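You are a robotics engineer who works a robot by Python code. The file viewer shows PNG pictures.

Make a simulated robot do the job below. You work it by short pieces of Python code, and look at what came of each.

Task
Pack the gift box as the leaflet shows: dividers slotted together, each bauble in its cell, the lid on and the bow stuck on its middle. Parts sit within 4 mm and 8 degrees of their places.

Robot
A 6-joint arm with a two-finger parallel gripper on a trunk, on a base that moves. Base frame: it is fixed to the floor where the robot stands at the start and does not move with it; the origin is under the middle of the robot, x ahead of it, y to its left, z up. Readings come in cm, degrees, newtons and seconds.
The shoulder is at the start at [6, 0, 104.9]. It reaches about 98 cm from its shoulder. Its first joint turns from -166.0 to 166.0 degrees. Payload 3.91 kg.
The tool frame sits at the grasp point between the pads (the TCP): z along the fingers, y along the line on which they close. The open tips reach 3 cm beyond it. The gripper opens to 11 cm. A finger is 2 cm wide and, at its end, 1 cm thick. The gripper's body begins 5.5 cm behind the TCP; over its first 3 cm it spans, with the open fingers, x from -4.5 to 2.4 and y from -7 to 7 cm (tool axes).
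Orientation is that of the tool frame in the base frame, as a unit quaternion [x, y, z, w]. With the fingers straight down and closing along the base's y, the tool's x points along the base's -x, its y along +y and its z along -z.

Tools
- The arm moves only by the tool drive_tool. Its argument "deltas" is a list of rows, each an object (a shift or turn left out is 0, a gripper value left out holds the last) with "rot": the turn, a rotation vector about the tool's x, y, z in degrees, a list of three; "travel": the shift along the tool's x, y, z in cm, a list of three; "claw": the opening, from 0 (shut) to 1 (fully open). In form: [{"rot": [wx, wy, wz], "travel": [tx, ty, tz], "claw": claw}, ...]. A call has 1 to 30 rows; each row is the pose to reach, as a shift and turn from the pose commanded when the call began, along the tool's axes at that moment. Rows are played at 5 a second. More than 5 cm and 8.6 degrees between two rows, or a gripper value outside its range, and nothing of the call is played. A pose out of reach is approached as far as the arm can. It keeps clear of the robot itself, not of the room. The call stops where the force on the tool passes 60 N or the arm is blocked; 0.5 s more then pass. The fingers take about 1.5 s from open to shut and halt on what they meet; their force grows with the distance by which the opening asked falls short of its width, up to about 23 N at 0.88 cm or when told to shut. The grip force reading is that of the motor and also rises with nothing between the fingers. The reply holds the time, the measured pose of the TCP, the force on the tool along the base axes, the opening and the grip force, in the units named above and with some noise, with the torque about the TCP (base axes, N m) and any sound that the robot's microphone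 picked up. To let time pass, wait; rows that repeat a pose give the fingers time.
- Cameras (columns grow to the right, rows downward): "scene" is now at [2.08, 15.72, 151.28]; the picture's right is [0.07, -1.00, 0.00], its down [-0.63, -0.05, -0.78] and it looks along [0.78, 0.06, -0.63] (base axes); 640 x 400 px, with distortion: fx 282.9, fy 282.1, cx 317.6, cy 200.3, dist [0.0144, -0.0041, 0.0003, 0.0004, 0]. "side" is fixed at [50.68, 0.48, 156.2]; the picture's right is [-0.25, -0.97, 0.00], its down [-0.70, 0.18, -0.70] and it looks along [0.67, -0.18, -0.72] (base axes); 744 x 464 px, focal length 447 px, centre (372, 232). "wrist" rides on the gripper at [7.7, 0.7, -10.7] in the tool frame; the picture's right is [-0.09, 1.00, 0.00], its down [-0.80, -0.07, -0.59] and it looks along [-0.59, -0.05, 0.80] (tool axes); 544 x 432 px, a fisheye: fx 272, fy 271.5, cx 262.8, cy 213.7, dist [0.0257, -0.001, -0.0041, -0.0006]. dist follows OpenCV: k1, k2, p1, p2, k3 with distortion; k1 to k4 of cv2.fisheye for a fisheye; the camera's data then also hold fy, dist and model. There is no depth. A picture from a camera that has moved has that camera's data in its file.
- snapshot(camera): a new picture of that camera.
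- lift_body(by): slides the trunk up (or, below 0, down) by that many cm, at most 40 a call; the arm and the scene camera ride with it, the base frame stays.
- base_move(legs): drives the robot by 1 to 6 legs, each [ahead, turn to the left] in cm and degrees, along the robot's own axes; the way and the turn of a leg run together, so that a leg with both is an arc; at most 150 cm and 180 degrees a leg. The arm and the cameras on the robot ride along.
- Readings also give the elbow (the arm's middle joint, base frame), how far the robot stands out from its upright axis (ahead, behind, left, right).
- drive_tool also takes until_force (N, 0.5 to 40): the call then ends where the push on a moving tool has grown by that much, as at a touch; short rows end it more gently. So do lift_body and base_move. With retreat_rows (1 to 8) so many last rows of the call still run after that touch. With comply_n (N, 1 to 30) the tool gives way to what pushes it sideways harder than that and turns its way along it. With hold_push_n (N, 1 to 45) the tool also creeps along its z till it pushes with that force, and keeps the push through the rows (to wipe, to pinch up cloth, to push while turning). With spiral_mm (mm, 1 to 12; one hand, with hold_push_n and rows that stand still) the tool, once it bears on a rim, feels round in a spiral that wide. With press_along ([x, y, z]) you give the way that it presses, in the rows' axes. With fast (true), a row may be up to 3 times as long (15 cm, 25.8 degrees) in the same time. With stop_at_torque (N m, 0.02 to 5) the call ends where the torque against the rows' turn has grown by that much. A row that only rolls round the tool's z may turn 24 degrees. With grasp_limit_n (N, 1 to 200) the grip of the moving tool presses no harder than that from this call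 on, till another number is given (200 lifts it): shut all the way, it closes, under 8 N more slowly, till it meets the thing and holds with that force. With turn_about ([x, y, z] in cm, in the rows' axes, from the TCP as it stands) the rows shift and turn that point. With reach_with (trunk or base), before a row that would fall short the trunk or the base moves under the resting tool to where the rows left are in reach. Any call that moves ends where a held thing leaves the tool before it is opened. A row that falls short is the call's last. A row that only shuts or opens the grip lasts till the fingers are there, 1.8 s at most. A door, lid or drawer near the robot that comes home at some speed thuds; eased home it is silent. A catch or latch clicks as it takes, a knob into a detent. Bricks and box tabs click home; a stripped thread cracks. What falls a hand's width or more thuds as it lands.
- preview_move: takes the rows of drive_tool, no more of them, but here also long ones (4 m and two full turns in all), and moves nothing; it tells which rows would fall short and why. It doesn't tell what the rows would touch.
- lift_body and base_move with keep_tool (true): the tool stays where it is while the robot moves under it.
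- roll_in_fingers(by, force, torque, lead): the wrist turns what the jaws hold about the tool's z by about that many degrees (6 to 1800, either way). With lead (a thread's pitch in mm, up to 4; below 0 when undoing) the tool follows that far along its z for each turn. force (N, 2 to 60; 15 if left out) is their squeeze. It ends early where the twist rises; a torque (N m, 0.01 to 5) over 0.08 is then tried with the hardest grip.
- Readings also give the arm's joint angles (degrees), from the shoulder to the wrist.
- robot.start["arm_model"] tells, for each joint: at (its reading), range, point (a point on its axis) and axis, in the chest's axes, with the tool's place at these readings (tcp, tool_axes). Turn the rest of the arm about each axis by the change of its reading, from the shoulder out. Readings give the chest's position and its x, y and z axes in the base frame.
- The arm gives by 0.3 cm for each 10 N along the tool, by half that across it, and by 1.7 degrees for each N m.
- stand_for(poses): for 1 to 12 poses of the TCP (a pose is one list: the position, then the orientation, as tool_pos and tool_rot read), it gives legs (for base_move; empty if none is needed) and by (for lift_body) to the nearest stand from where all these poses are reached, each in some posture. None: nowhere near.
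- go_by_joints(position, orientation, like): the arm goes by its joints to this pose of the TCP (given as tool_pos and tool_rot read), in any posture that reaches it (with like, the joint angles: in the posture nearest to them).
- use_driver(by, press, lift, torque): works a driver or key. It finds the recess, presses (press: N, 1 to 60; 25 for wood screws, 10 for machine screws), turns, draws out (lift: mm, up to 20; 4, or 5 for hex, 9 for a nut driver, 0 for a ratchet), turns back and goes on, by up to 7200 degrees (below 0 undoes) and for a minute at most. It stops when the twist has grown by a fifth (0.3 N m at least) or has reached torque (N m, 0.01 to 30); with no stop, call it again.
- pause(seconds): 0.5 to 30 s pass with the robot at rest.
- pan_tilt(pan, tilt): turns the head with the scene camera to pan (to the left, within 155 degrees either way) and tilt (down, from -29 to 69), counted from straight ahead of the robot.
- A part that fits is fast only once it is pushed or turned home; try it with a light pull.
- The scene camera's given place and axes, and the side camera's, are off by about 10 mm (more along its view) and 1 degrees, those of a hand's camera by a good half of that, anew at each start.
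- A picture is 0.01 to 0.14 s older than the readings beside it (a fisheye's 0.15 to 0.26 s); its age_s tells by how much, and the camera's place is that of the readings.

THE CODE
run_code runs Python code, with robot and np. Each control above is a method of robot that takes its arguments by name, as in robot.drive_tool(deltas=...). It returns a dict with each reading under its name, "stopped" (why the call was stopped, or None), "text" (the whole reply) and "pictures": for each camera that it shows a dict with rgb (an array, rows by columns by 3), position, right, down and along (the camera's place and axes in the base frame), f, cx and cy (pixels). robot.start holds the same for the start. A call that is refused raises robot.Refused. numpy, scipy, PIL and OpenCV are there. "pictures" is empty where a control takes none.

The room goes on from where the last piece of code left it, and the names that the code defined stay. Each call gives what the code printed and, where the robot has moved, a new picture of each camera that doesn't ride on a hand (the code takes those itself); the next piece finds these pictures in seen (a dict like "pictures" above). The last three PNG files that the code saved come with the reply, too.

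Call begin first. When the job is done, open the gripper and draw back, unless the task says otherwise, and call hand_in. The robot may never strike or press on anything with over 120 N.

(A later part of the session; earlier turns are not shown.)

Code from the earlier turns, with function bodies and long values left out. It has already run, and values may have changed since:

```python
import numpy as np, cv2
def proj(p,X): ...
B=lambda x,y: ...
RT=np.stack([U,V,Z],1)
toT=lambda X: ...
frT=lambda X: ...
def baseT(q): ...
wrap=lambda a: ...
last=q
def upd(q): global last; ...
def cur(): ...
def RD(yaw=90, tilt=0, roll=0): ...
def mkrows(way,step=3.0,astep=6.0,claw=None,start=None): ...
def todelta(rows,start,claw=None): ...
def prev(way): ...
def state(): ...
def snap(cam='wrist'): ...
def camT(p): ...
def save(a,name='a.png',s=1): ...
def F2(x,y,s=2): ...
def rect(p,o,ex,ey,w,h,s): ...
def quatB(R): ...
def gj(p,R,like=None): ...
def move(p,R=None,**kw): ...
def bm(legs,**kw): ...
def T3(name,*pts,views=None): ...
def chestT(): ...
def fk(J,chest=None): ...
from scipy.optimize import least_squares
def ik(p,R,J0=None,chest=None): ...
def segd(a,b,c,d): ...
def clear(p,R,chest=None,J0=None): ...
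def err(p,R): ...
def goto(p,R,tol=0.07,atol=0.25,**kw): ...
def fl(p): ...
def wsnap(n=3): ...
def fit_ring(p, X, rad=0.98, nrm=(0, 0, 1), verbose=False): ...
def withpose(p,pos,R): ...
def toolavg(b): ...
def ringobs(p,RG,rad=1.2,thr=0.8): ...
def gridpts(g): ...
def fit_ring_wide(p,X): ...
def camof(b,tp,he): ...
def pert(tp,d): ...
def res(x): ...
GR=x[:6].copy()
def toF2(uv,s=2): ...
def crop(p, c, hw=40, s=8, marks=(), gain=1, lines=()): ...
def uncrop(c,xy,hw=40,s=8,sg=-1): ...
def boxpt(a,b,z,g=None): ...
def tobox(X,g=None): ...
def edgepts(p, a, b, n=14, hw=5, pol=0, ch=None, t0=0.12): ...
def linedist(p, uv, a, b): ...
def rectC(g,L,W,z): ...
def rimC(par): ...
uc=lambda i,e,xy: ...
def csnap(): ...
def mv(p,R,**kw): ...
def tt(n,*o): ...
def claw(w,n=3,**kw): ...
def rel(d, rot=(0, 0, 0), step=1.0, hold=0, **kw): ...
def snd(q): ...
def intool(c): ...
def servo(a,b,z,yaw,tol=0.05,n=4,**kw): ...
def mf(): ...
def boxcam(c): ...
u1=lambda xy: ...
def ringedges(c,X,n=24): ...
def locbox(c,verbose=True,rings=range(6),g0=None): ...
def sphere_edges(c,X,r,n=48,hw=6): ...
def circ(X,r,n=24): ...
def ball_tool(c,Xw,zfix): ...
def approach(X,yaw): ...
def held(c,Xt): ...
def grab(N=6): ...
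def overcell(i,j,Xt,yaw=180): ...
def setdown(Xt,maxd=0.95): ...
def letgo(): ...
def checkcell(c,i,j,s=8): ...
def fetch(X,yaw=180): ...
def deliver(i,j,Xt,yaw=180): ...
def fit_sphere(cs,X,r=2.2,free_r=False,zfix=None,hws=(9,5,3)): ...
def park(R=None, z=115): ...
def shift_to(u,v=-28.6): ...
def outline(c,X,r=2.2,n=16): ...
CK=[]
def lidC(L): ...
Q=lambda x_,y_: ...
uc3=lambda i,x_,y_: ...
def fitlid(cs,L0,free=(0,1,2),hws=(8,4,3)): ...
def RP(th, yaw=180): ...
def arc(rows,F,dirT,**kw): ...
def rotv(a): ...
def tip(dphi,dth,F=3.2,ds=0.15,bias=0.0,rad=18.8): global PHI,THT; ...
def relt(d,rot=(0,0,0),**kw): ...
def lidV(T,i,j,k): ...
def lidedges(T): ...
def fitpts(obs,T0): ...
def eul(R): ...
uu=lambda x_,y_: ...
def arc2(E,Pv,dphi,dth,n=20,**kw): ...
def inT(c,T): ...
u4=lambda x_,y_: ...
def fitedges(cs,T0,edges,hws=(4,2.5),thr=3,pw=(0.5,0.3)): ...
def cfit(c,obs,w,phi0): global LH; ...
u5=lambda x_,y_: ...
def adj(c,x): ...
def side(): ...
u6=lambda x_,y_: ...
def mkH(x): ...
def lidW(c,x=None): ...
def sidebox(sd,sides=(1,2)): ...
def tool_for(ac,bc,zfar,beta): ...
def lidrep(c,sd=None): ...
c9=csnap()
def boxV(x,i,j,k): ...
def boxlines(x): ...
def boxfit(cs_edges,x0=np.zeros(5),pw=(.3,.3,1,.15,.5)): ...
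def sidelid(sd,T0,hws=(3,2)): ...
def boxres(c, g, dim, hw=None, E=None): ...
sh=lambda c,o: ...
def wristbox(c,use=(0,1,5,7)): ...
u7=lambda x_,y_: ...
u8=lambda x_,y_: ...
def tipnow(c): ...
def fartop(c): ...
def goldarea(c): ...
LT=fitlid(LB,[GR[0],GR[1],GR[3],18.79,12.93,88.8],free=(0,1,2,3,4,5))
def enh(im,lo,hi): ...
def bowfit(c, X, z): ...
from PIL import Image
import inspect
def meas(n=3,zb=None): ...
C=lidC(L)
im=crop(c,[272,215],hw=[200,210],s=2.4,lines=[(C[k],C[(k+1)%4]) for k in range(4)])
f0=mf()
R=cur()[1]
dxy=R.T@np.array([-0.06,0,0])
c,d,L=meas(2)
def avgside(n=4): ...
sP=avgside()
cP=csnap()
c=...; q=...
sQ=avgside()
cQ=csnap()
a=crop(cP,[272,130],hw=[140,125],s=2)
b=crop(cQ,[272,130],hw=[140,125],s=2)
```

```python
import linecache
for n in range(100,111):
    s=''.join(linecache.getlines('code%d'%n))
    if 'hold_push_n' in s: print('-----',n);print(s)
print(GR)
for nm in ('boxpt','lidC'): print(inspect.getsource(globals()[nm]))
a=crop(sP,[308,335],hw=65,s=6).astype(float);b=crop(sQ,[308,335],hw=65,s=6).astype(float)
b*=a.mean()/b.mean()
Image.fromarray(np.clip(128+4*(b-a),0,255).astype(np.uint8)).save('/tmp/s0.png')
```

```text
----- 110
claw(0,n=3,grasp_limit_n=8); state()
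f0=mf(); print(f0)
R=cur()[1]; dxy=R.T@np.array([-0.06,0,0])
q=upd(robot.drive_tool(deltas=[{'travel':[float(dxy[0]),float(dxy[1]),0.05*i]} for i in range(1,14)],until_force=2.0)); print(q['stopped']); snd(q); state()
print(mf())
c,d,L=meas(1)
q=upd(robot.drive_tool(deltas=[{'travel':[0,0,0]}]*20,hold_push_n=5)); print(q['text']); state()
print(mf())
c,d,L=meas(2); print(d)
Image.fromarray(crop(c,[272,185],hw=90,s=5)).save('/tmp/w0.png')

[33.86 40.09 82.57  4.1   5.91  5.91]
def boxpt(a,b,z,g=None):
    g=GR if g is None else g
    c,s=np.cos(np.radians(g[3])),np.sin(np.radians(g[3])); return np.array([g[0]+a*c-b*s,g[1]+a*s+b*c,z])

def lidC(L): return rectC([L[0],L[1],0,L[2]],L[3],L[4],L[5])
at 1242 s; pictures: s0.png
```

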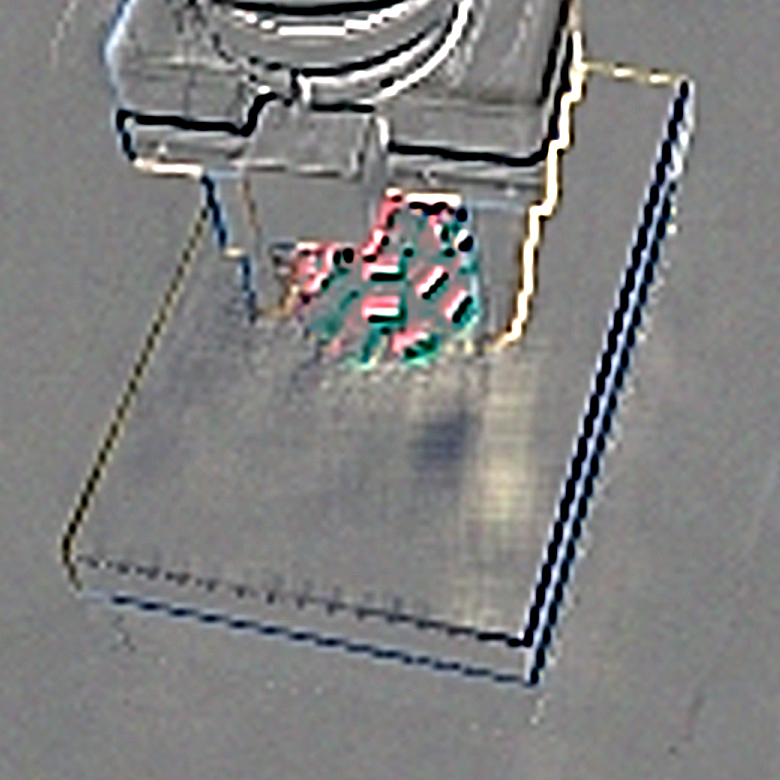

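```python
ks=sorted([k for k in linecache.cache if k.startswith('code')],key=lambda k:int(k[4:]) if k[4:].isdigit() else 0)
import re
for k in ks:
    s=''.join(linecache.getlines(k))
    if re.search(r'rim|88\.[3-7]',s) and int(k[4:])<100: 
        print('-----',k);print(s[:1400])
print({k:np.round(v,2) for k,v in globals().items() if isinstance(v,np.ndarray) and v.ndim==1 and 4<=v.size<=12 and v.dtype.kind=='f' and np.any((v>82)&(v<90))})
```

```text
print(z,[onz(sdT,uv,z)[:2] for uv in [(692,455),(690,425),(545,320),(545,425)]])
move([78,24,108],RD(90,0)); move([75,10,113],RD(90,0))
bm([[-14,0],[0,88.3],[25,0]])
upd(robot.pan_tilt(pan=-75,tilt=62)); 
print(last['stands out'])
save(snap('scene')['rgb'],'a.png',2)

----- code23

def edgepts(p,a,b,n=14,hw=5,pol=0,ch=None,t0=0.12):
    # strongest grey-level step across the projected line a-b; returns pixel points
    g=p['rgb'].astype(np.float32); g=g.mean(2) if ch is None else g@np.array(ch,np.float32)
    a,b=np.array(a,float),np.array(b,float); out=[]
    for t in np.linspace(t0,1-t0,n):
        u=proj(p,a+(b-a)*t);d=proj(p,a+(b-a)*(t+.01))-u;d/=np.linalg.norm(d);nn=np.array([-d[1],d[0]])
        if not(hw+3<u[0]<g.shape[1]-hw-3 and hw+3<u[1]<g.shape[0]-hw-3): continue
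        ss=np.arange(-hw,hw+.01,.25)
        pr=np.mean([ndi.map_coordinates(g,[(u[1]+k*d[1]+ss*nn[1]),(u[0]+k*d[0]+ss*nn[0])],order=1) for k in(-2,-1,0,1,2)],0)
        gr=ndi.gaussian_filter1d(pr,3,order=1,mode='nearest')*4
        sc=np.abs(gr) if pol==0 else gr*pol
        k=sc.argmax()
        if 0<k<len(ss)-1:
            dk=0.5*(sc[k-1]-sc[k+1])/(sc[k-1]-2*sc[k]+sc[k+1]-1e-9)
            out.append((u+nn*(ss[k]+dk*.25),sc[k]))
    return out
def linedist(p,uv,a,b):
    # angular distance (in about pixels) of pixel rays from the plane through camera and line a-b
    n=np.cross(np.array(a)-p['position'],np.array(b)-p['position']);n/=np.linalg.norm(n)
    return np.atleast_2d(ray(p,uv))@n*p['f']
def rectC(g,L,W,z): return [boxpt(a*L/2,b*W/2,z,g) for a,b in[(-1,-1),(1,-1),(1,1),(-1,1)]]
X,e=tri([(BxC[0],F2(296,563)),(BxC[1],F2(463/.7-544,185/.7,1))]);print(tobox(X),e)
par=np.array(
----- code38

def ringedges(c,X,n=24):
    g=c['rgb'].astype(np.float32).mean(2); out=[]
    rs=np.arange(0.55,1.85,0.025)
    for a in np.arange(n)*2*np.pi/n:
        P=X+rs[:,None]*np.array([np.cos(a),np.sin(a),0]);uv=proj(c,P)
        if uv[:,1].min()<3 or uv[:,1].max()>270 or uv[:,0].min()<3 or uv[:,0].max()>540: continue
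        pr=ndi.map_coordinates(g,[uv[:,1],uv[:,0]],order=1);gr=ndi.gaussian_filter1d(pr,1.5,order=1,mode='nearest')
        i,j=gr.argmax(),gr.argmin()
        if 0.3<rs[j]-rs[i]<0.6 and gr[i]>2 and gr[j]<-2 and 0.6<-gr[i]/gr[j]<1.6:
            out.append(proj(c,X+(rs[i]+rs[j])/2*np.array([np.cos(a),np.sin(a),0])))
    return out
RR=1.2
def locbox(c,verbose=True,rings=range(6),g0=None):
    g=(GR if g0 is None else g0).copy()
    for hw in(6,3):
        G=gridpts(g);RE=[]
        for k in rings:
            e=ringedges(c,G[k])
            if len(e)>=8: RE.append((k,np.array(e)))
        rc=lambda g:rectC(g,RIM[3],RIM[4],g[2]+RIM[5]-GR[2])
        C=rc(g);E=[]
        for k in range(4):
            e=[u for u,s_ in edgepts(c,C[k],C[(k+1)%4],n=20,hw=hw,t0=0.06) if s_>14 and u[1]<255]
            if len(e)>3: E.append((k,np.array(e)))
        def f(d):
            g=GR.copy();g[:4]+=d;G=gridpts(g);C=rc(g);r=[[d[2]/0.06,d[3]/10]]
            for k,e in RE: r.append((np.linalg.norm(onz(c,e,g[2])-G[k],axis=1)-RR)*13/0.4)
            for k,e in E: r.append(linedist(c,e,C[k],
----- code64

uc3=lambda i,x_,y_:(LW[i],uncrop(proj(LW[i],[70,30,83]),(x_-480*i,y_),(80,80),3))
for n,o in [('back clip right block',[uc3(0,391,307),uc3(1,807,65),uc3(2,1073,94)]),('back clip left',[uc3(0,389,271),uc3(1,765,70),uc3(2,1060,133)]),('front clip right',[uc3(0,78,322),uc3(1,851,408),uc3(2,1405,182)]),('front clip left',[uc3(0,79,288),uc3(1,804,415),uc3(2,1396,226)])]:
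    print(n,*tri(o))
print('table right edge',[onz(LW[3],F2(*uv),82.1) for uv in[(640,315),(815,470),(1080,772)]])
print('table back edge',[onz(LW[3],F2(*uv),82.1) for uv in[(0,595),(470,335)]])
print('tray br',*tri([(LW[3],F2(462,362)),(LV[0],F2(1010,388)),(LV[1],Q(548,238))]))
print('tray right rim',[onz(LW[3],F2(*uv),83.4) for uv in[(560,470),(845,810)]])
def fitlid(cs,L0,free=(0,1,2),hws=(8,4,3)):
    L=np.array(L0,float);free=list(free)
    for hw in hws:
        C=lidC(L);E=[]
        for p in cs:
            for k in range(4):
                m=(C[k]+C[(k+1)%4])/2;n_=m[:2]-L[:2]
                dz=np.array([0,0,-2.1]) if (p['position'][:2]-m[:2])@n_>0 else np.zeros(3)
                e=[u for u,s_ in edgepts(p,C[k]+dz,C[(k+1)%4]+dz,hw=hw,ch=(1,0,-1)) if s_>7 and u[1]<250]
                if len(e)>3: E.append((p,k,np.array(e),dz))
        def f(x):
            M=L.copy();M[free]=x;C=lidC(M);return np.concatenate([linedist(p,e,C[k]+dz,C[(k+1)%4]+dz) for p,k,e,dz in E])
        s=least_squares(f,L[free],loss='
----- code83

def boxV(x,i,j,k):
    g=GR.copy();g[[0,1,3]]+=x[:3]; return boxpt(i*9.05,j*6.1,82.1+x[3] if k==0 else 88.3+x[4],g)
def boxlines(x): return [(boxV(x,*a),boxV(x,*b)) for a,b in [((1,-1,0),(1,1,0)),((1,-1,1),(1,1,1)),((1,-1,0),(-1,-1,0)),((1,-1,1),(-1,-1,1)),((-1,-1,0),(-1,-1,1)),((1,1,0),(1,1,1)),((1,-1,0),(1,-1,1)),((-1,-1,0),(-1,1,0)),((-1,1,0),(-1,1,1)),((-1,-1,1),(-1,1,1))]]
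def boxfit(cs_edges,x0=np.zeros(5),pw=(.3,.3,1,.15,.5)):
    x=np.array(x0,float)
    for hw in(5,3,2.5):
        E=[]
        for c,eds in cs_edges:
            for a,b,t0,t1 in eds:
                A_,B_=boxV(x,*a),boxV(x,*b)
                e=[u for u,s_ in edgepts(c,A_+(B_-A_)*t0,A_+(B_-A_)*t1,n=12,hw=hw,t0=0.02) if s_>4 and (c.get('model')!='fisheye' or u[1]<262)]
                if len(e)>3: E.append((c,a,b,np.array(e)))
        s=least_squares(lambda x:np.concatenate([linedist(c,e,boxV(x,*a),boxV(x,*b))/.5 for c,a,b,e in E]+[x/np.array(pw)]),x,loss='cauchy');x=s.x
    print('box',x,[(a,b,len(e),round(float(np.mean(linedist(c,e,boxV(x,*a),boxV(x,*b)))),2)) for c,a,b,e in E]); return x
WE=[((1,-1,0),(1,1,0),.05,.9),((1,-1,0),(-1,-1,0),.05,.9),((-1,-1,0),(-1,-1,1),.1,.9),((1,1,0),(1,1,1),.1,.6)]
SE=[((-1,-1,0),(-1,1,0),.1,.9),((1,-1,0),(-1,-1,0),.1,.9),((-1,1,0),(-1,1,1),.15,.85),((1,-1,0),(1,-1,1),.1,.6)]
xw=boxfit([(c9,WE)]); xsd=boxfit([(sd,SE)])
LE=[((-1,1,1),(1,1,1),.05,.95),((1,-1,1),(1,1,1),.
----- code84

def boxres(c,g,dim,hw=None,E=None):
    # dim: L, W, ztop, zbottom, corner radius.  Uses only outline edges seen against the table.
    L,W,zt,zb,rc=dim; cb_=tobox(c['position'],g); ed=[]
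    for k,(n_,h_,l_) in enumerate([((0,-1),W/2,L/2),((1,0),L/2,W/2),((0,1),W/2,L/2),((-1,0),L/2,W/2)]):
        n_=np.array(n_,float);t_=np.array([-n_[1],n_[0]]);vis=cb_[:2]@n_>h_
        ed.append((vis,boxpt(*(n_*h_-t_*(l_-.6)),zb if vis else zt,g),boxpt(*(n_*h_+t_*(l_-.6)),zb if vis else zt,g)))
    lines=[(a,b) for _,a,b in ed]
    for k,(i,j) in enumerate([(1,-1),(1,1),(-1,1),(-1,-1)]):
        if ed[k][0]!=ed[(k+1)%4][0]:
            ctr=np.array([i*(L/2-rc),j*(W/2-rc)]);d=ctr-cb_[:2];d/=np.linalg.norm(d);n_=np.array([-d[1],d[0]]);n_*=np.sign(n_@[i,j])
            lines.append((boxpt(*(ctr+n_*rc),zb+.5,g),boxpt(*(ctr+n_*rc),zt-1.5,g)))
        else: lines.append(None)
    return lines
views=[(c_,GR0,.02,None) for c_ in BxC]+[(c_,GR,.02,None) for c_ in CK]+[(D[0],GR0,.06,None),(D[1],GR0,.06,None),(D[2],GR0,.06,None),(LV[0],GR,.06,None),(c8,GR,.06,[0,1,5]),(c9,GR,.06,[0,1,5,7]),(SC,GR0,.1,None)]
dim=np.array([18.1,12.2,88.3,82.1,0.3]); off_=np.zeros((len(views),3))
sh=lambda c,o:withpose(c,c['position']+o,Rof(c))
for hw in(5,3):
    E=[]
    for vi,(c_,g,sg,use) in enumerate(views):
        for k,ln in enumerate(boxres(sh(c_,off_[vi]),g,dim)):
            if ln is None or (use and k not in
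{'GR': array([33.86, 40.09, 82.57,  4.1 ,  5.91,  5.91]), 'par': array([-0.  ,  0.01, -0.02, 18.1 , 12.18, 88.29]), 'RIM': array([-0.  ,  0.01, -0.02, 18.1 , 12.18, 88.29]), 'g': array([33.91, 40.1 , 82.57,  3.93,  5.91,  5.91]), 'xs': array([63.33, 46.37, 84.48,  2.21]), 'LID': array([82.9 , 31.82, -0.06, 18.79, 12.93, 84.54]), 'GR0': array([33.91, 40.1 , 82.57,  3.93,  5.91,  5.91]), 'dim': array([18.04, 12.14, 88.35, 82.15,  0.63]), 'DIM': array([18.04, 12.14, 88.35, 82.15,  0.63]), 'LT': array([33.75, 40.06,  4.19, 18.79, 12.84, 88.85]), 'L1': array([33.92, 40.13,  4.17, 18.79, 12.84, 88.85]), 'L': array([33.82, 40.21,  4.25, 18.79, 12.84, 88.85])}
at 1242 s; pictures: none, as the robot has not moved
```

```python
q=upd(robot.drive_tool(deltas=[{'travel':[0,0,0.05*i]} for i in range(1,12)],until_force=2.5)); print(q['stopped']); snd(q); state()
q=upd(robot.drive_tool(deltas=[{'travel':[0,0,0]}]*20,hold_push_n=7)); snd(q); state(); print(mf())
c,d,L=meas(1)
rel([0,0,0.15],hold=1); print(mf())
q=claw(7.0,n=5); snd(q); state()
c,d,L=meas(1,zb=89.79)
q=upd(robot.drive_tool(deltas=[{'travel':[0,0,0.06*i]} for i in range(1,16)],until_force=2.5)); print(q['stopped']); snd(q)
print('touch',csnap()['tool'][0],mf())
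for F in (8,16,25):
    q=upd(robot.drive_tool(deltas=[{'travel':[0,0,0]}]*12,hold_push_n=F)); snd(q); print(q['stopped'])
    print(F,csnap()['tool'][0],mf())
sR=avgside()
rel([0,0,1.0],step=0.25,hold=1); state()
c,d,L=meas(2,zb=89.79)
Image.fromarray(crop(c,[272,130],hw=[150,125],s=3)).save('/tmp/w0.png')
```

```text
stopped in row 9: the force on the tool changed by as much as was asked; the commanded pose now lies on the row's line, as far along as the tool got
T [33.68 40.41 92.22] z [-0.  0. -1.] y [ 0.14 -0.99 -0.  ] F [-0.82  0.22  1.3 ] w 5.5 6.9 J [-18.1, 59.0, 0.0, 74.0, 0.0, 47.0, -81.1] elb [ 42.26  12.06 135.14]
T [33.58 40.36 92.22] z [-0.  0. -1.] y [ 0.14 -0.99 -0.  ] F [-0.06 -0.5   6.4 ] w 5.5 6.4 J [-18.1, 59.2, 0.0, 73.8, 0.0, 47.0, -81.2] elb [ 42.16  11.84 135.1 ]
[ 0.25 -1.18  6.11]
lid [33.77 40.31  4.18 18.79 12.84 88.85] 0.08 23
[33.62 40.41 92.21] [33.66 40.4 ] 17.6 [-0.11  0.08 13.38]
[ 0.21 -0.77  4.71]
T [33.57 40.4  92.2 ] z [-0.  0. -1.] y [ 0.14 -0.99 -0.  ] F [-0.18 -0.68  0.3 ] w 7.02 0.1 J [-18.1, 59.2, 0.0, 73.8, 0.0, 47.0, -81.2] elb [ 42.16  11.84 135.1 ]
lid [33.76 40.33  4.11 18.79 12.84 88.85] 0.05 22
[33.6  40.44 92.18] [33.69 40.43] 17.7 [-0.08  0.1  13.63]
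stopped in row 6: the force on the tool changed by as much as was asked; the commanded pose now lies on the row's line, as far along as the tool got
touch [33.63 40.4  91.95] [ 0.24 -0.12  1.06]
None
8 [33.64 40.42 91.84] [0.57 0.29 7.51]
None
16 [33.63 40.4  91.68] [ 0.29 -1.55 15.6 ]
None
25 [33.62 40.51 91.67] [-0.39  0.27 24.24]
T [33.58 40.45 91.75] z [-0.  0. -1.] y [ 0.14 -0.99 -0.  ] F [0.89 0.86 8.6 ] w 7.02 0.2 J [-18.1, 59.6, 0.0, 73.5, 0.0, 46.8, -81.1] elb [ 42.05  12.17 134.89]
lid [33.76 40.41  4.12 18.79 12.84 88.85] 0.07 21
[33.63 40.46 91.75] [33.8  40.45] 17.5 [ 0.04  0.04 13.43]
lid [33.76 40.41  4.13 18.79 12.84 88.85] 0.07 21
[33.62 40.45 91.75] [33.8  40.44] 17.5 [ 0.04  0.04 13.38]
at 1272 s; pictures: scene, side, w0.png
```

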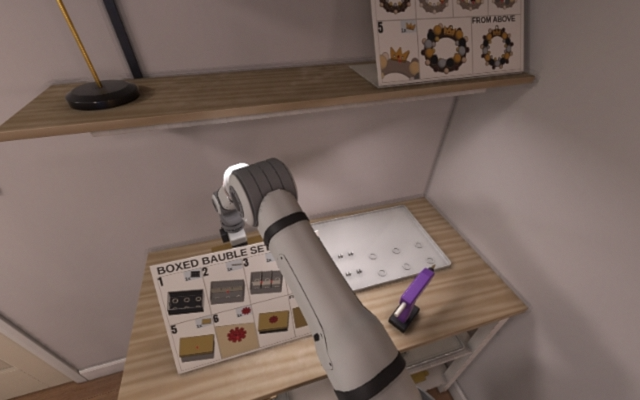

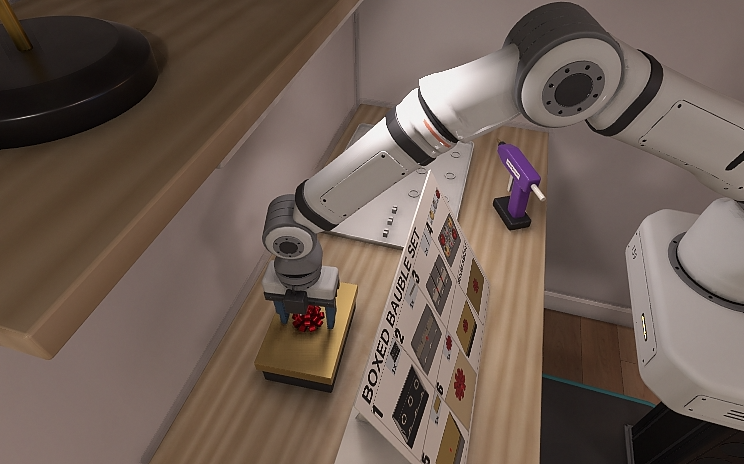

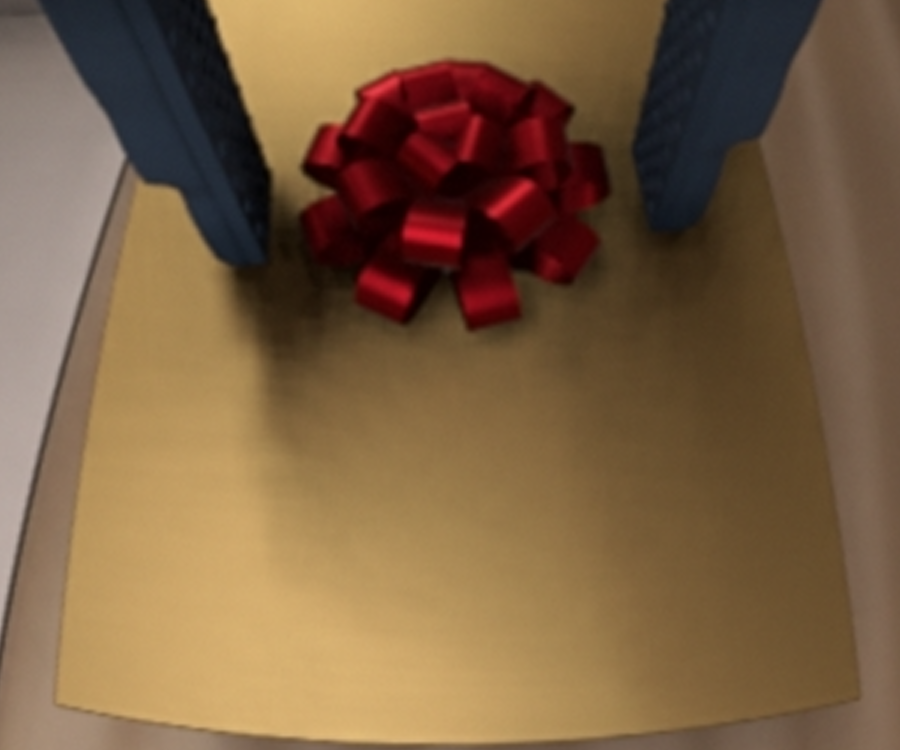

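```python
print(mf())
for i in range(4):
    rel([0,0,0.15],hold=1); f=mf(); print(csnap()['tool'][0],f)
mv([33.7,40.42,92.3],RD(187.7),step=0.3); state(); print(mf())
sS=avgside(6); c,d,L=meas(2,zb=89.79)
def dif(s1,s2,ctr=(308,335),hw=65,s=4):
    a=crop(s1,list(ctr),hw=hw,s=s).astype(float);b=crop(s2,list(ctr),hw=hw,s=s).astype(float); b*=a.mean()/b.mean()
    return np.clip(128+4*(b-a),0,255).astype(np.uint8)
Image.fromarray(np.hstack([dif(sP,sR),dif(sP,sS),dif(sR,sS)])).save('/tmp/s0.png')
```

```text
[0.9  1.08 8.51]
[33.63 40.43 91.76] [-1.6   1.86  6.68]
[33.46 40.39 91.86] [ 0.05 -0.41  3.84]
[33.46 40.39 91.9 ] [ 1.2  -0.36  1.73]
[33.52 40.41 91.96] [-0.21 -0.32  0.13]
T [33.74 40.45 92.32] z [ 0.  0. -1.] y [ 0.13 -0.99  0.  ] F [ 0.46 -0.2   0.5 ] w 7.02 0.0 J [-18.0, 59.1, 0.0, 73.9, 0.0, 47.0, -80.7] elb [ 42.3   12.09 135.09]
[ 0.31 -0.05  0.21]
lid [33.74 40.4   4.2  18.79 12.84 88.85] 0.06 21
[33.76 40.55 92.27] [33.66 40.51] 17.6 [-0.08  0.11 13.44]
lid [33.74 40.4   4.18 18.79 12.84 88.85] 0.06 22
[33.76 40.55 92.27] [33.66 40.51] 17.6 [-0.08  0.11 13.42]
at 1283 s; pictures: scene, side, s0.png
```

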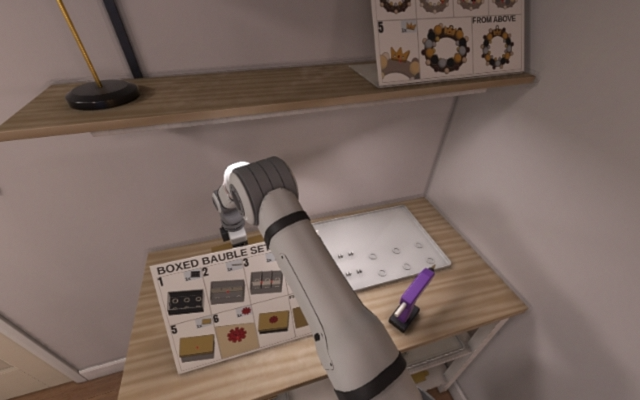

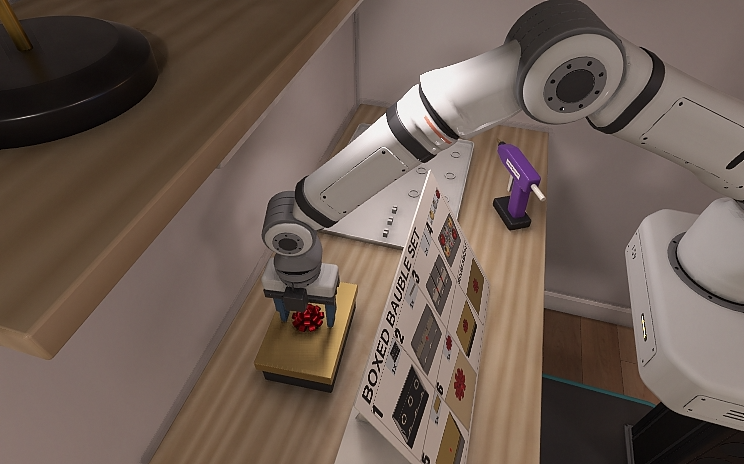

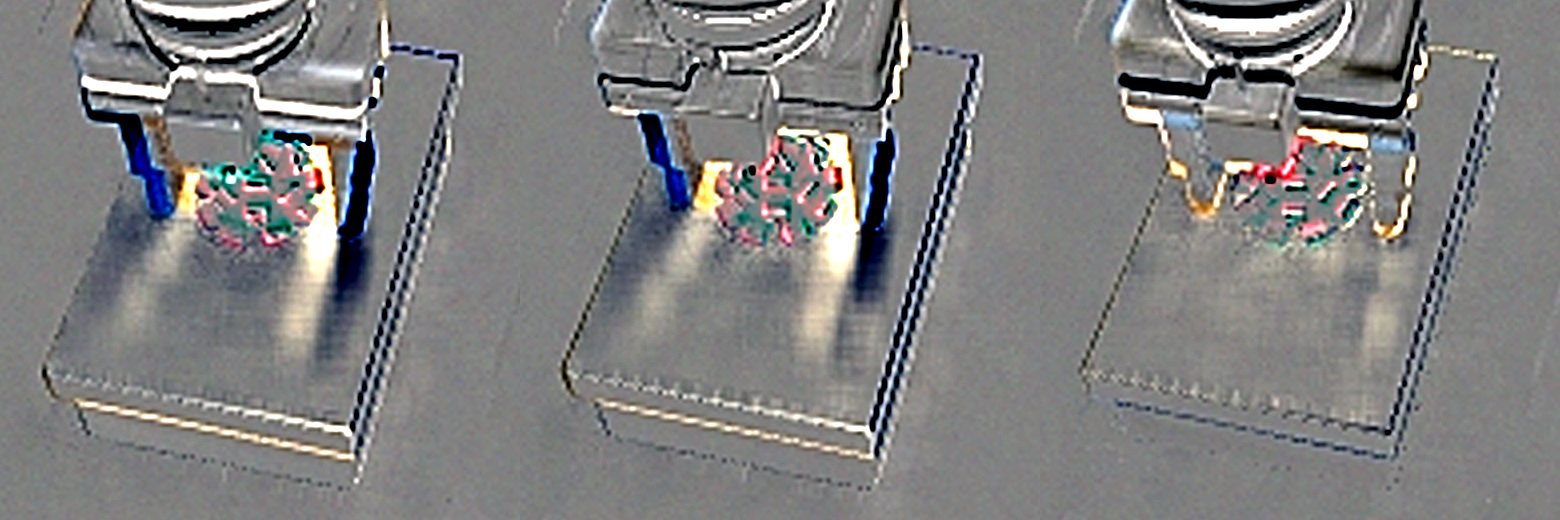

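```python
gl=np.array([33.74,40.36,0,4.19])
rel([0,0,4],step=1); claw(0,n=4,grasp_limit_n=200)
Rv=RD(184.2); ims=[]
for a,b in ((9.2,6.2),(-9.2,6.2)):
    mv(boxpt(a,b,96,gl),Rv,step=2); mv(boxpt(a,b,92.5,gl),Rv,step=1)
    s1=avgside(4)
    q=upd(robot.drive_tool(deltas=[{'travel':[0,0,0.05*i]} for i in range(1,15)],until_force=2.0)); snd(q); print(q['stopped'])
    print((a,b),'touch',csnap()['tool'][0],mf())
    if q['stopped']:
        q=upd(robot.drive_tool(deltas=[{'travel':[0,0,0]}]*10,hold_push_n=4)); snd(q)
        print('pressed',csnap()['tool'][0],mf())
    s2=avgside(4); ims.append(np.vstack([crop(s2,[308,335],hw=65,s=4),dif(s1,s2)]))
    rel([0,0,1],step=0.25); rel([0,0,3],step=1)
Image.fromarray(np.hstack(ims)).save('/tmp/s0.png')
```

```text
stopped in row 14: the force on the tool changed by as much as was asked; the commanded pose now lies on the row's line, as far along as the tool got
(9.2, 6.2) touch [42.27 47.27 91.93] [0.21 0.26 1.62]
pressed [42.33 47.3  91.86] [-0.03 -0.32  3.35]
stopped in row 14: the force on the tool changed by as much as was asked; the commanded pose now lies on the row's line, as far along as the tool got
(-9.2, 6.2) touch [23.97 45.73 91.89] [ 0.36 -0.38  0.89]
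pressed [24.05 45.8  91.85] [ 0.06 -0.11  3.63]
at 1316 s; pictures: scene, side, s0.png
```

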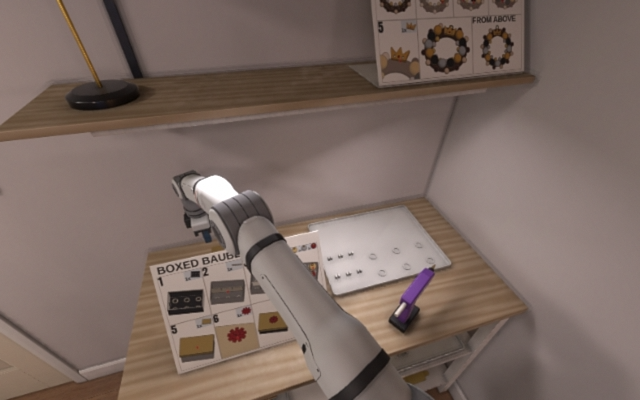

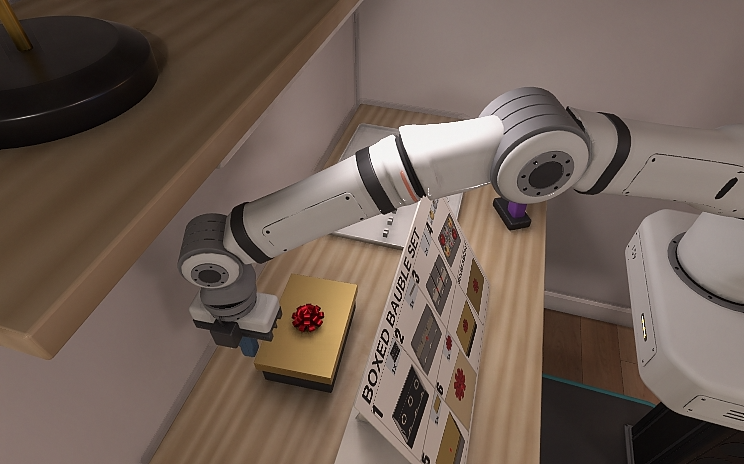

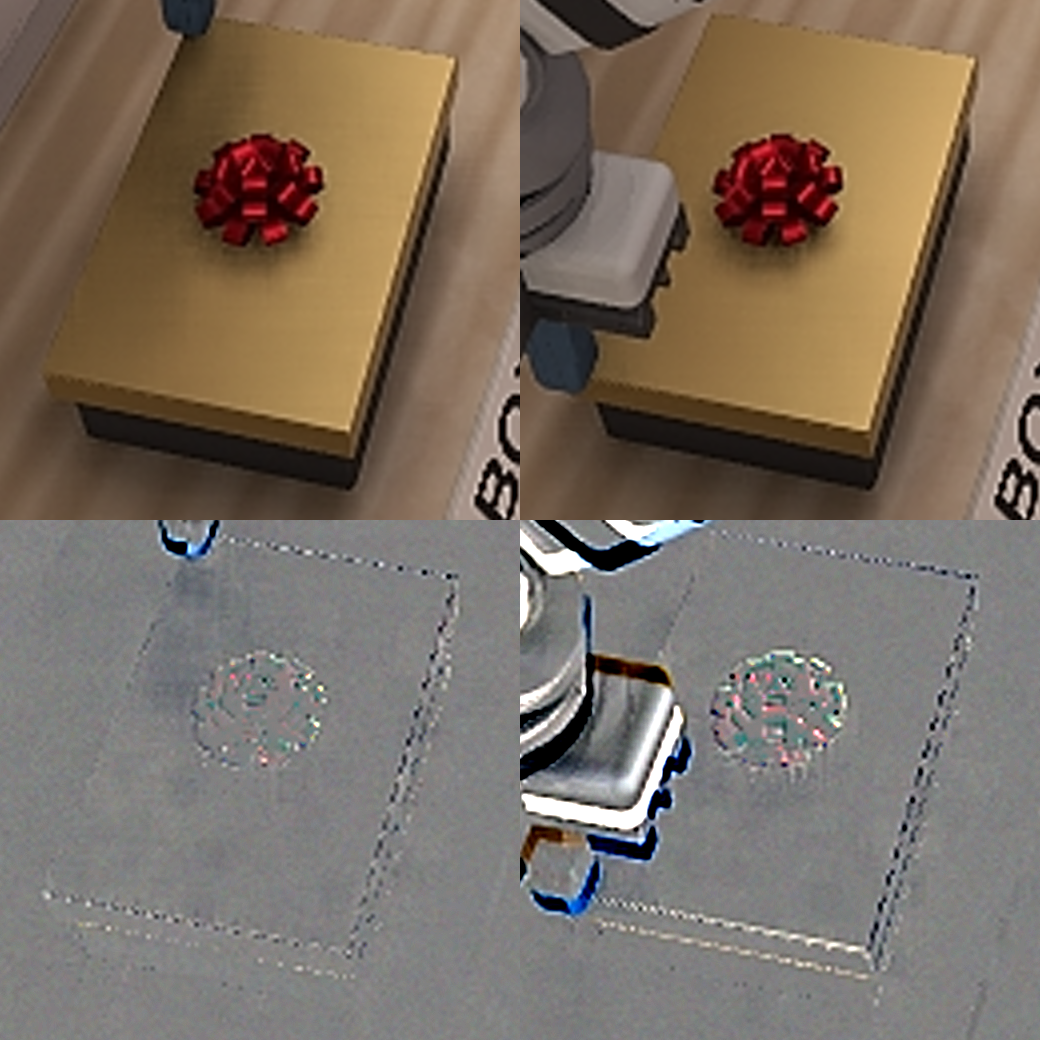

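```python
Rv=RD(187.7)
mv(boxpt(-3,1,97,gl),Rv,step=1.5); claw(7.2,n=6); mv([33.72,40.4,96],Rv,step=1.5); mv([33.72,40.4,92.4],Rv,step=0.8)
def avgw(n=3):
    ss=[csnap() for i in range(n)]; s=dict(ss[-1]); s['rgb']=np.mean([x['rgb'] for x in ss],0).astype(np.uint8); return s
q=upd(robot.drive_tool(deltas=[{'travel':[0,0,0.05*i]} for i in range(1,16)],until_force=2.0)); print(q['stopped'])
P=[]
f=mf(); P.append((f,avgw(),avgside(3)))
for F in (10,20):
    q=upd(robot.drive_tool(deltas=[{'travel':[0,0,0]}]*12,hold_push_n=F)); snd(q)
    f=mf(); P.append((f,avgw(),avgside(3)))
q=upd(robot.drive_tool(deltas=[{'travel':[0,0,0]}]*15,hold_push_n=1.5)); snd(q)
f=mf(); P.append((f,avgw(),avgside(3)))
rel([0,0,0.6],step=0.2,hold=1)
for f,cw_,s_ in P:
    print(f.round(1),cw_['tool'][0].round(2),end=' ')
    # lid height from its apparent width, size fixed
    L=np.array([33.74,40.36,4.19,18.79,12.84,88.85]);E=[]
    C=lidC(L)
    for k in (0,2,3):
        e=[u for u,s in edgepts(cw_,C[k],C[(k+1)%4],n=40,hw=5,ch=(1,0,-1),t0=0.03) if s>7 and u[1]<175]
        E.append((k,np.array(e)))
    def ff(x):
        M=L.copy();M[[0,1,2,5]]=x;C=lidC(M);return np.concatenate([linedist(cw_,e,C[k],C[(k+1)%4]) for k,e in E])
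    s=least_squares(ff,L[[0,1,2,5]],loss='cauchy',f_scale=.5); print(s.x.round(2),[len(e) for k,e in E],'tcp-lid',round(cw_['tool'][0][2]-s.x[3],2))
Image.fromarray(np.hstack([dif(P[0][2],P[i][2]) for i in(1,2,3)])).save('/tmp/s0.png')
```

```text
stopped in row 12: the force on the tool changed by as much as was asked; the commanded pose now lies on the row's line, as far along as the tool got
[ 0.1 -0.1  1. ] [33.59 40.4  91.87] Traceback (most recent call last):
  File "code118", line 24, in <module>
    s=least_squares(ff,L[[0,1,2,5]],loss='cauchy',f_scale=.5); print(s.x.round(2),[len(e) for k,e in E],'tcp-lid',round(cw_['tool'][0][2]-s.x[3],2))
  File "code118", line 23, in ff
    M=L.copy();M[[0,1,2,5]]=x;C=lidC(M);return np.concatenate([linedist(cw_,e,C[k],C[(k+1)%4]) for k,e in E])
                                                               ~~~~~~~~^^^^^^^^^^^^^^^^^^^^^^^
  File "code23", line 21, in linedist
    return np.atleast_2d(ray(p,uv))@n*p['f']
                         ~~~^^^^^^
  File "code2", line 12, in ray
    n=n.reshape(-1,2); d=np.c_[n,np.ones(len(n))]@Rof(p).T
      ^^^^^^^^^
AttributeError: 'NoneType' object has no attribute 'reshape'
at 1346 s; pictures: scene, side
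```

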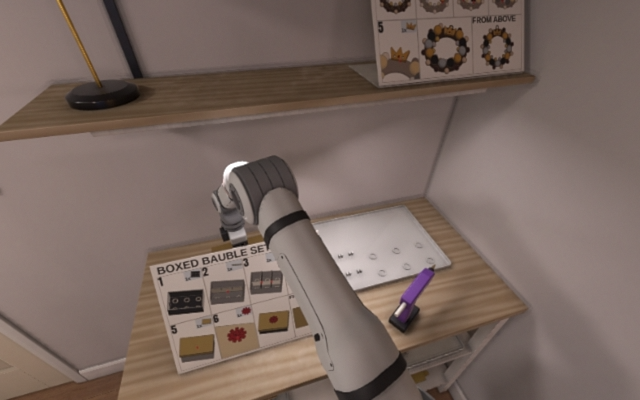

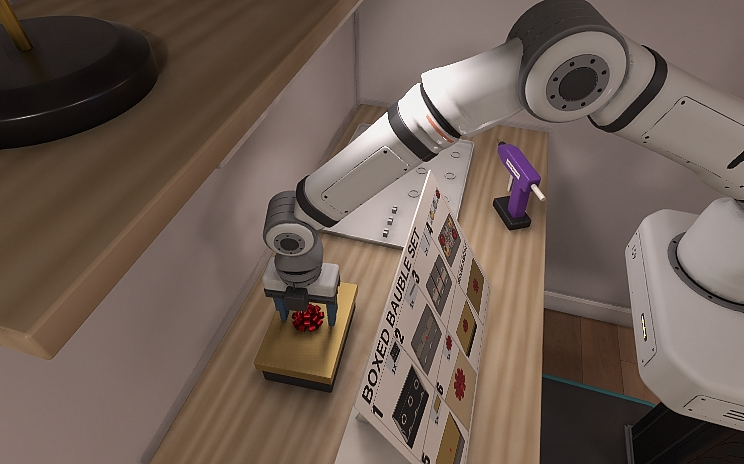

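```python
for f,cw_,s_ in P:
    print(f.round(1),cw_['tool'][0].round(2),end=' ')
    L=np.array([33.74,40.36,4.19,18.79,12.84,88.85]);E=[]
    C=lidC(L)
    for k in (0,2,3):
        e=[u for u,s in edgepts(cw_,C[k],C[(k+1)%4],n=40,hw=5,t0=0.03) if s>1.5 and u[1]<175]
        if len(e)>3: E.append((k,np.array(e)))
    def ff(x):
        M=L.copy();M[[0,1,2,5]]=x;C=lidC(M);return np.concatenate([linedist(cw_,e,C[k],C[(k+1)%4]) for k,e in E])
    s=least_squares(ff,L[[0,1,2,5]],loss='cauchy',f_scale=.5); print(s.x.round(2),[(k,len(e)) for k,e in E],'tcp-lid',round(cw_['tool'][0][2]-s.x[3],2))
Image.fromarray(np.hstack([dif(P[0][2],P[i][2]) for i in(1,2,3)])).save('/tmp/s0.png')
Image.fromarray(np.hstack([dif(P[0][1],P[i][1],ctr=(272,130),hw=(140,125),s=1.8) for i in(1,2,3)])).save('/tmp/w0.png')
```

```text
[ 0.1 -0.1  1. ] [33.59 40.4  91.87] [35.34 40.52  4.05 88.79] [(0, 19), (2, 18)] tcp-lid 3.08
[ 0.2 -0.7 10.7] [33.51 40.38 91.77] [34.03 40.4   4.1  88.71] [(0, 19), (2, 18)] tcp-lid 3.07
[ 0.8 -1.5 21. ] [33.54 40.45 91.69] [31.01 40.27  4.06 88.64] [(0, 19), (2, 18)] tcp-lid 3.06
[ 0.3 -0.1  2.1] [33.57 40.35 91.88] [34.44 40.4   4.1  88.79] [(0, 19), (2, 18)] tcp-lid 3.09
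at 1346 s; pictures: s0.png, w0.png
```

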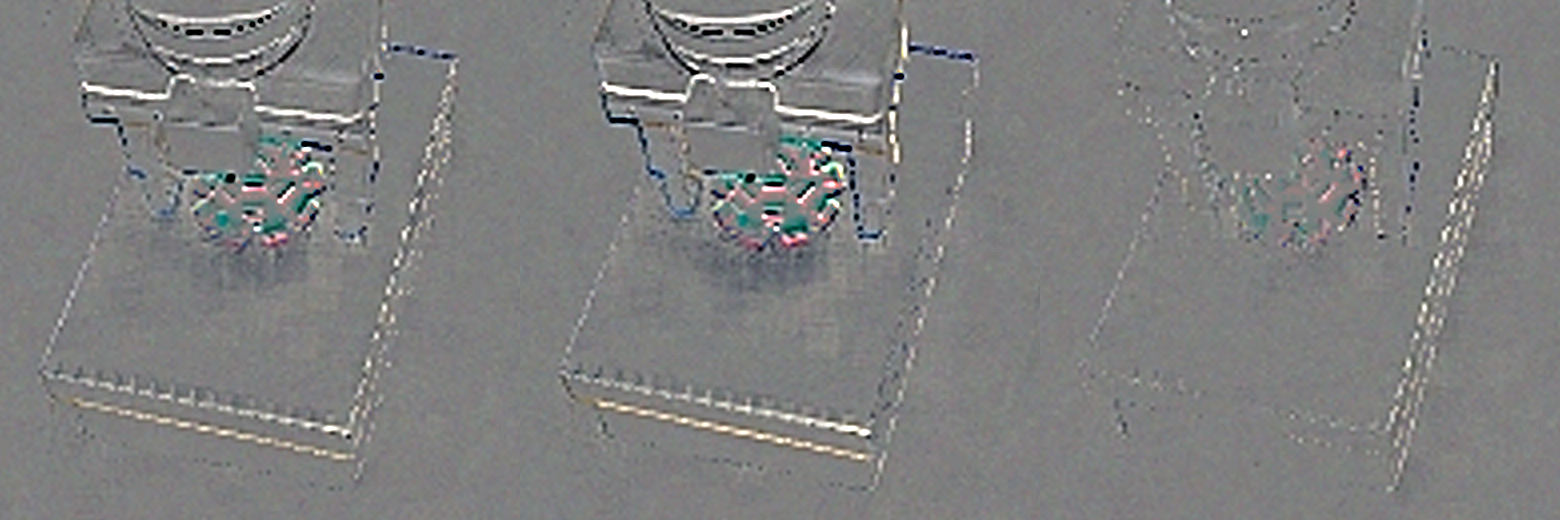

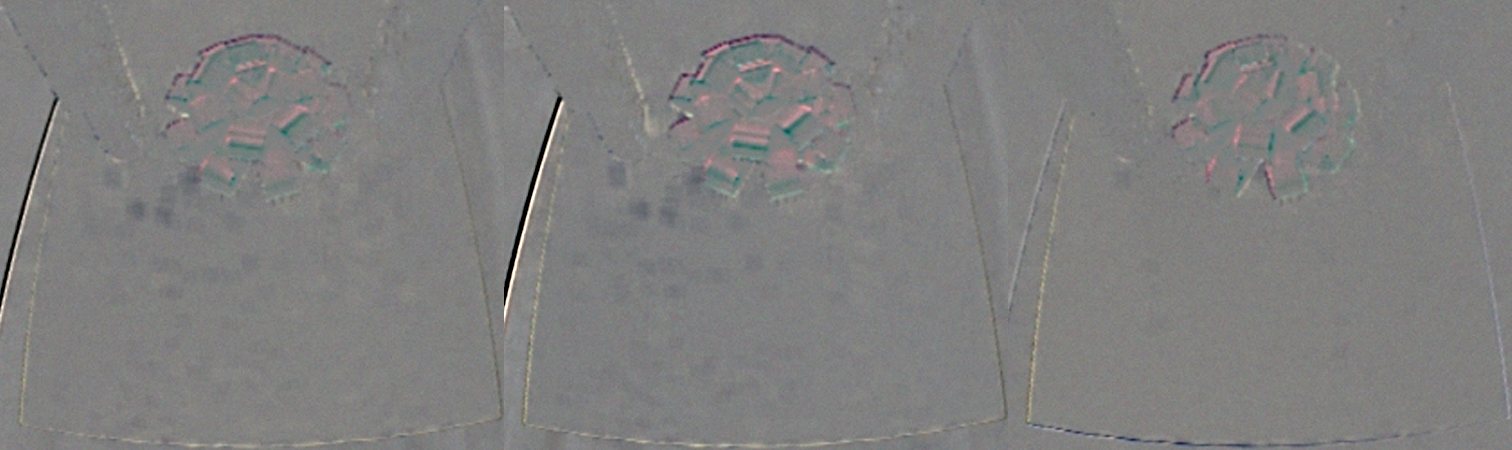

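```python
c=csnap(); p=c['tool'][0]; b=bowfit(c,p[:2],89.79); print(p,b)
rel([b[0][0]-p[0]-0.05,b[0][1]-p[1],0],hold=1)
claw(6.2,n=3); claw(0,n=9,grasp_limit_n=6); state()
f0=mf(); s1=avgside(4); w1=avgw(); z0=w1['tool'][0][2]; print(f0,z0)
for i in range(5):
    q=rel([0,0,0.06],hold=1); snd(q)
    f=mf(); z=csnap()['tool'][0][2]; print(i,round(z-z0,2),f.round(2))
    if f[2]<-2.5 or z-z0>0.11: break
print(np.array(upd(robot.pause(seconds=4))['mean force'])@RT)
s2=avgside(4); w2=avgw()
q=upd(robot.drive_tool(deltas=[{'travel':[0,0,0.04*i]} for i in range(1,14)],until_force=3)); print(q['stopped']); snd(q)
q=upd(robot.drive_tool(deltas=[{'travel':[0,0,0]}]*15,hold_push_n=5)); snd(q); print(mf()); state()
Image.fromarray(dif(s1,s2,s=6)).save('/tmp/s0.png')
Image.fromarray(dif(w1,w2,ctr=(272,130),hw=(140,125),s=2.5)).save('/tmp/w0.png')
```

```text
[33.76 40.33 92.42] (array([33.66, 40.4 ]), np.float64(17.475351546377567), np.float64(5.0776801109313965))
T [33.62 40.4  92.45] z [-0.    0.01 -1.  ] y [ 0.13 -0.99 -0.01] F [0.16 0.32 1.2 ] w 5.52 5.0 J [-18.1, 58.8, 0.0, 74.1, 0.0, 46.7, -80.9] elb [ 42.2   11.66 135.41]
[0.11 0.07 1.05] 92.44548230578019
0 0.05 [ 0.04  0.17 -0.03]
1 0.13 [-0.15  0.03  0.11]
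[-0.02  0.07  0.  ]
stopped in row 7: the force on the tool changed by as much as was asked; the commanded pose now lies on the row's line, as far along as the tool got
[ 0.29 -0.44  5.  ]
T [33.56 40.37 92.48] z [-0.    0.01 -1.  ] y [ 0.13 -0.99 -0.01] F [ 0.82 -1.03  4.9 ] w 5.52 4.9 J [-18.1, 58.9, 0.0, 74.0, 0.0, 46.7, -80.9] elb [ 42.2   11.8  135.21]
at 1369 s; pictures: scene, side, s0.png, w0.png
```

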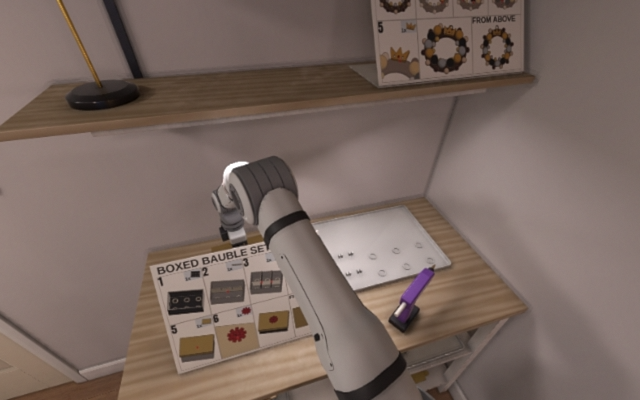

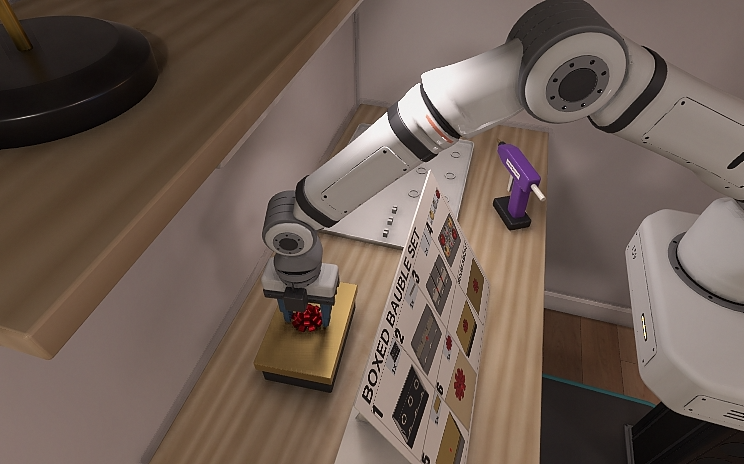

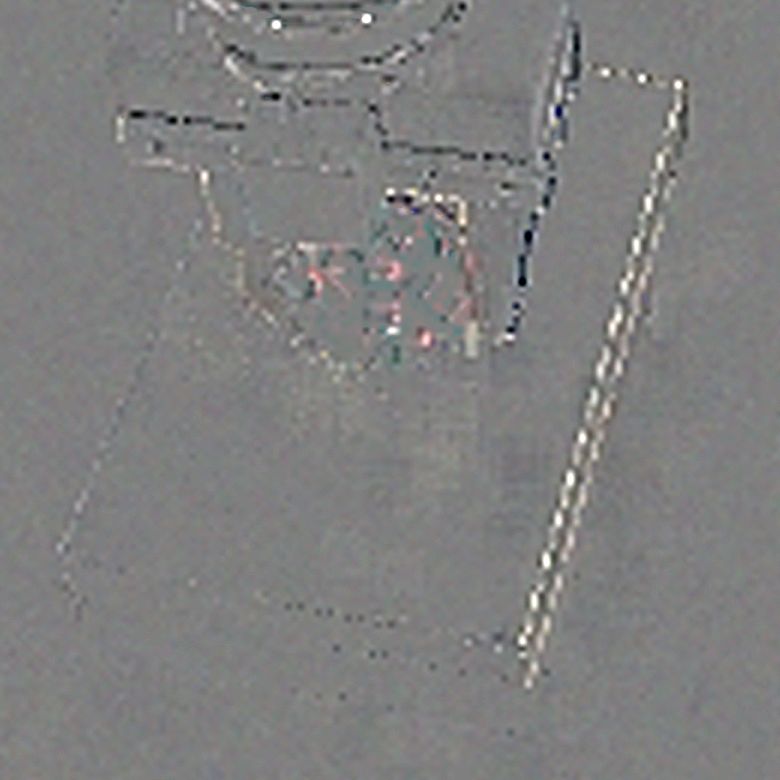

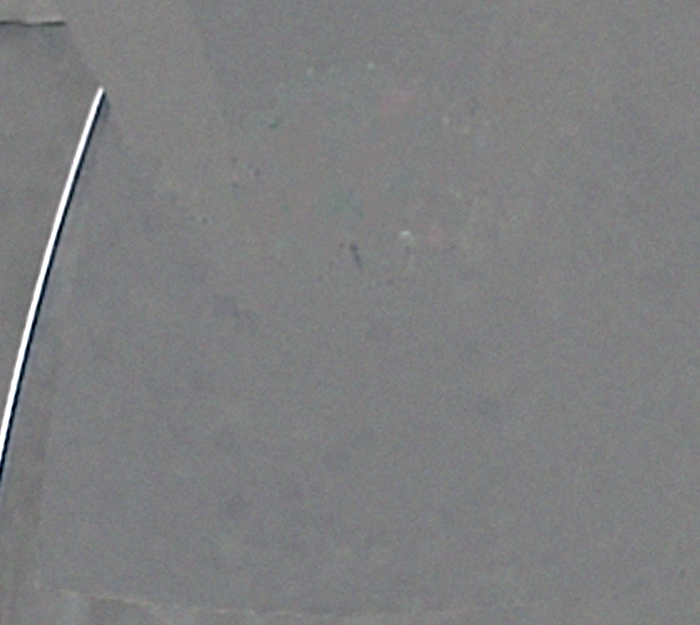

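```python
q=upd(robot.drive_tool(deltas=[{'travel':[0,0,0]}]*10,hold_push_n=2)); print(mf())
claw(7.5,n=6); rel([0,0,1],step=0.3); rel([0,0,5],step=1.2); state()
ims=[]
for c_ in CK:
    C=rectC(GR,18.1,12.18,88.3)
    ims.append(crop(c_,(265,140),(190,135),2.7,gain=1.5))
    print(c_['position'],c_['along'])
Image.fromarray(np.vstack(ims[:2])).save('/tmp/a.png')
Image.fromarray(crop(c9,proj(c9,boxpt(4,0,86.5)),(110,110),4.5,gain=1.6)).save('/tmp/b.png')
```

```text
[ 0.09 -0.73  2.51]
T [33.39 40.48 98.32] z [ 0.    0.01 -1.  ] y [ 0.13 -0.99 -0.01] F [ 0.16  0.32 -1.  ] w 7.53 0.0 J [-18.2, 53.5, 0.0, 74.5, 0.0, 51.6, -80.8] elb [ 42.7   10.42 138.68]
[ 34.06  35.88 107.2 ] [ 0.   0.6 -0.8]
[ 38.85  40.34 107.39] [-0.59 -0.   -0.8 ]
[ 28.85  39.81 107.36] [ 0.59 -0.   -0.8 ]
at 1376 s; pictures: scene, side, a.png, b.png
```

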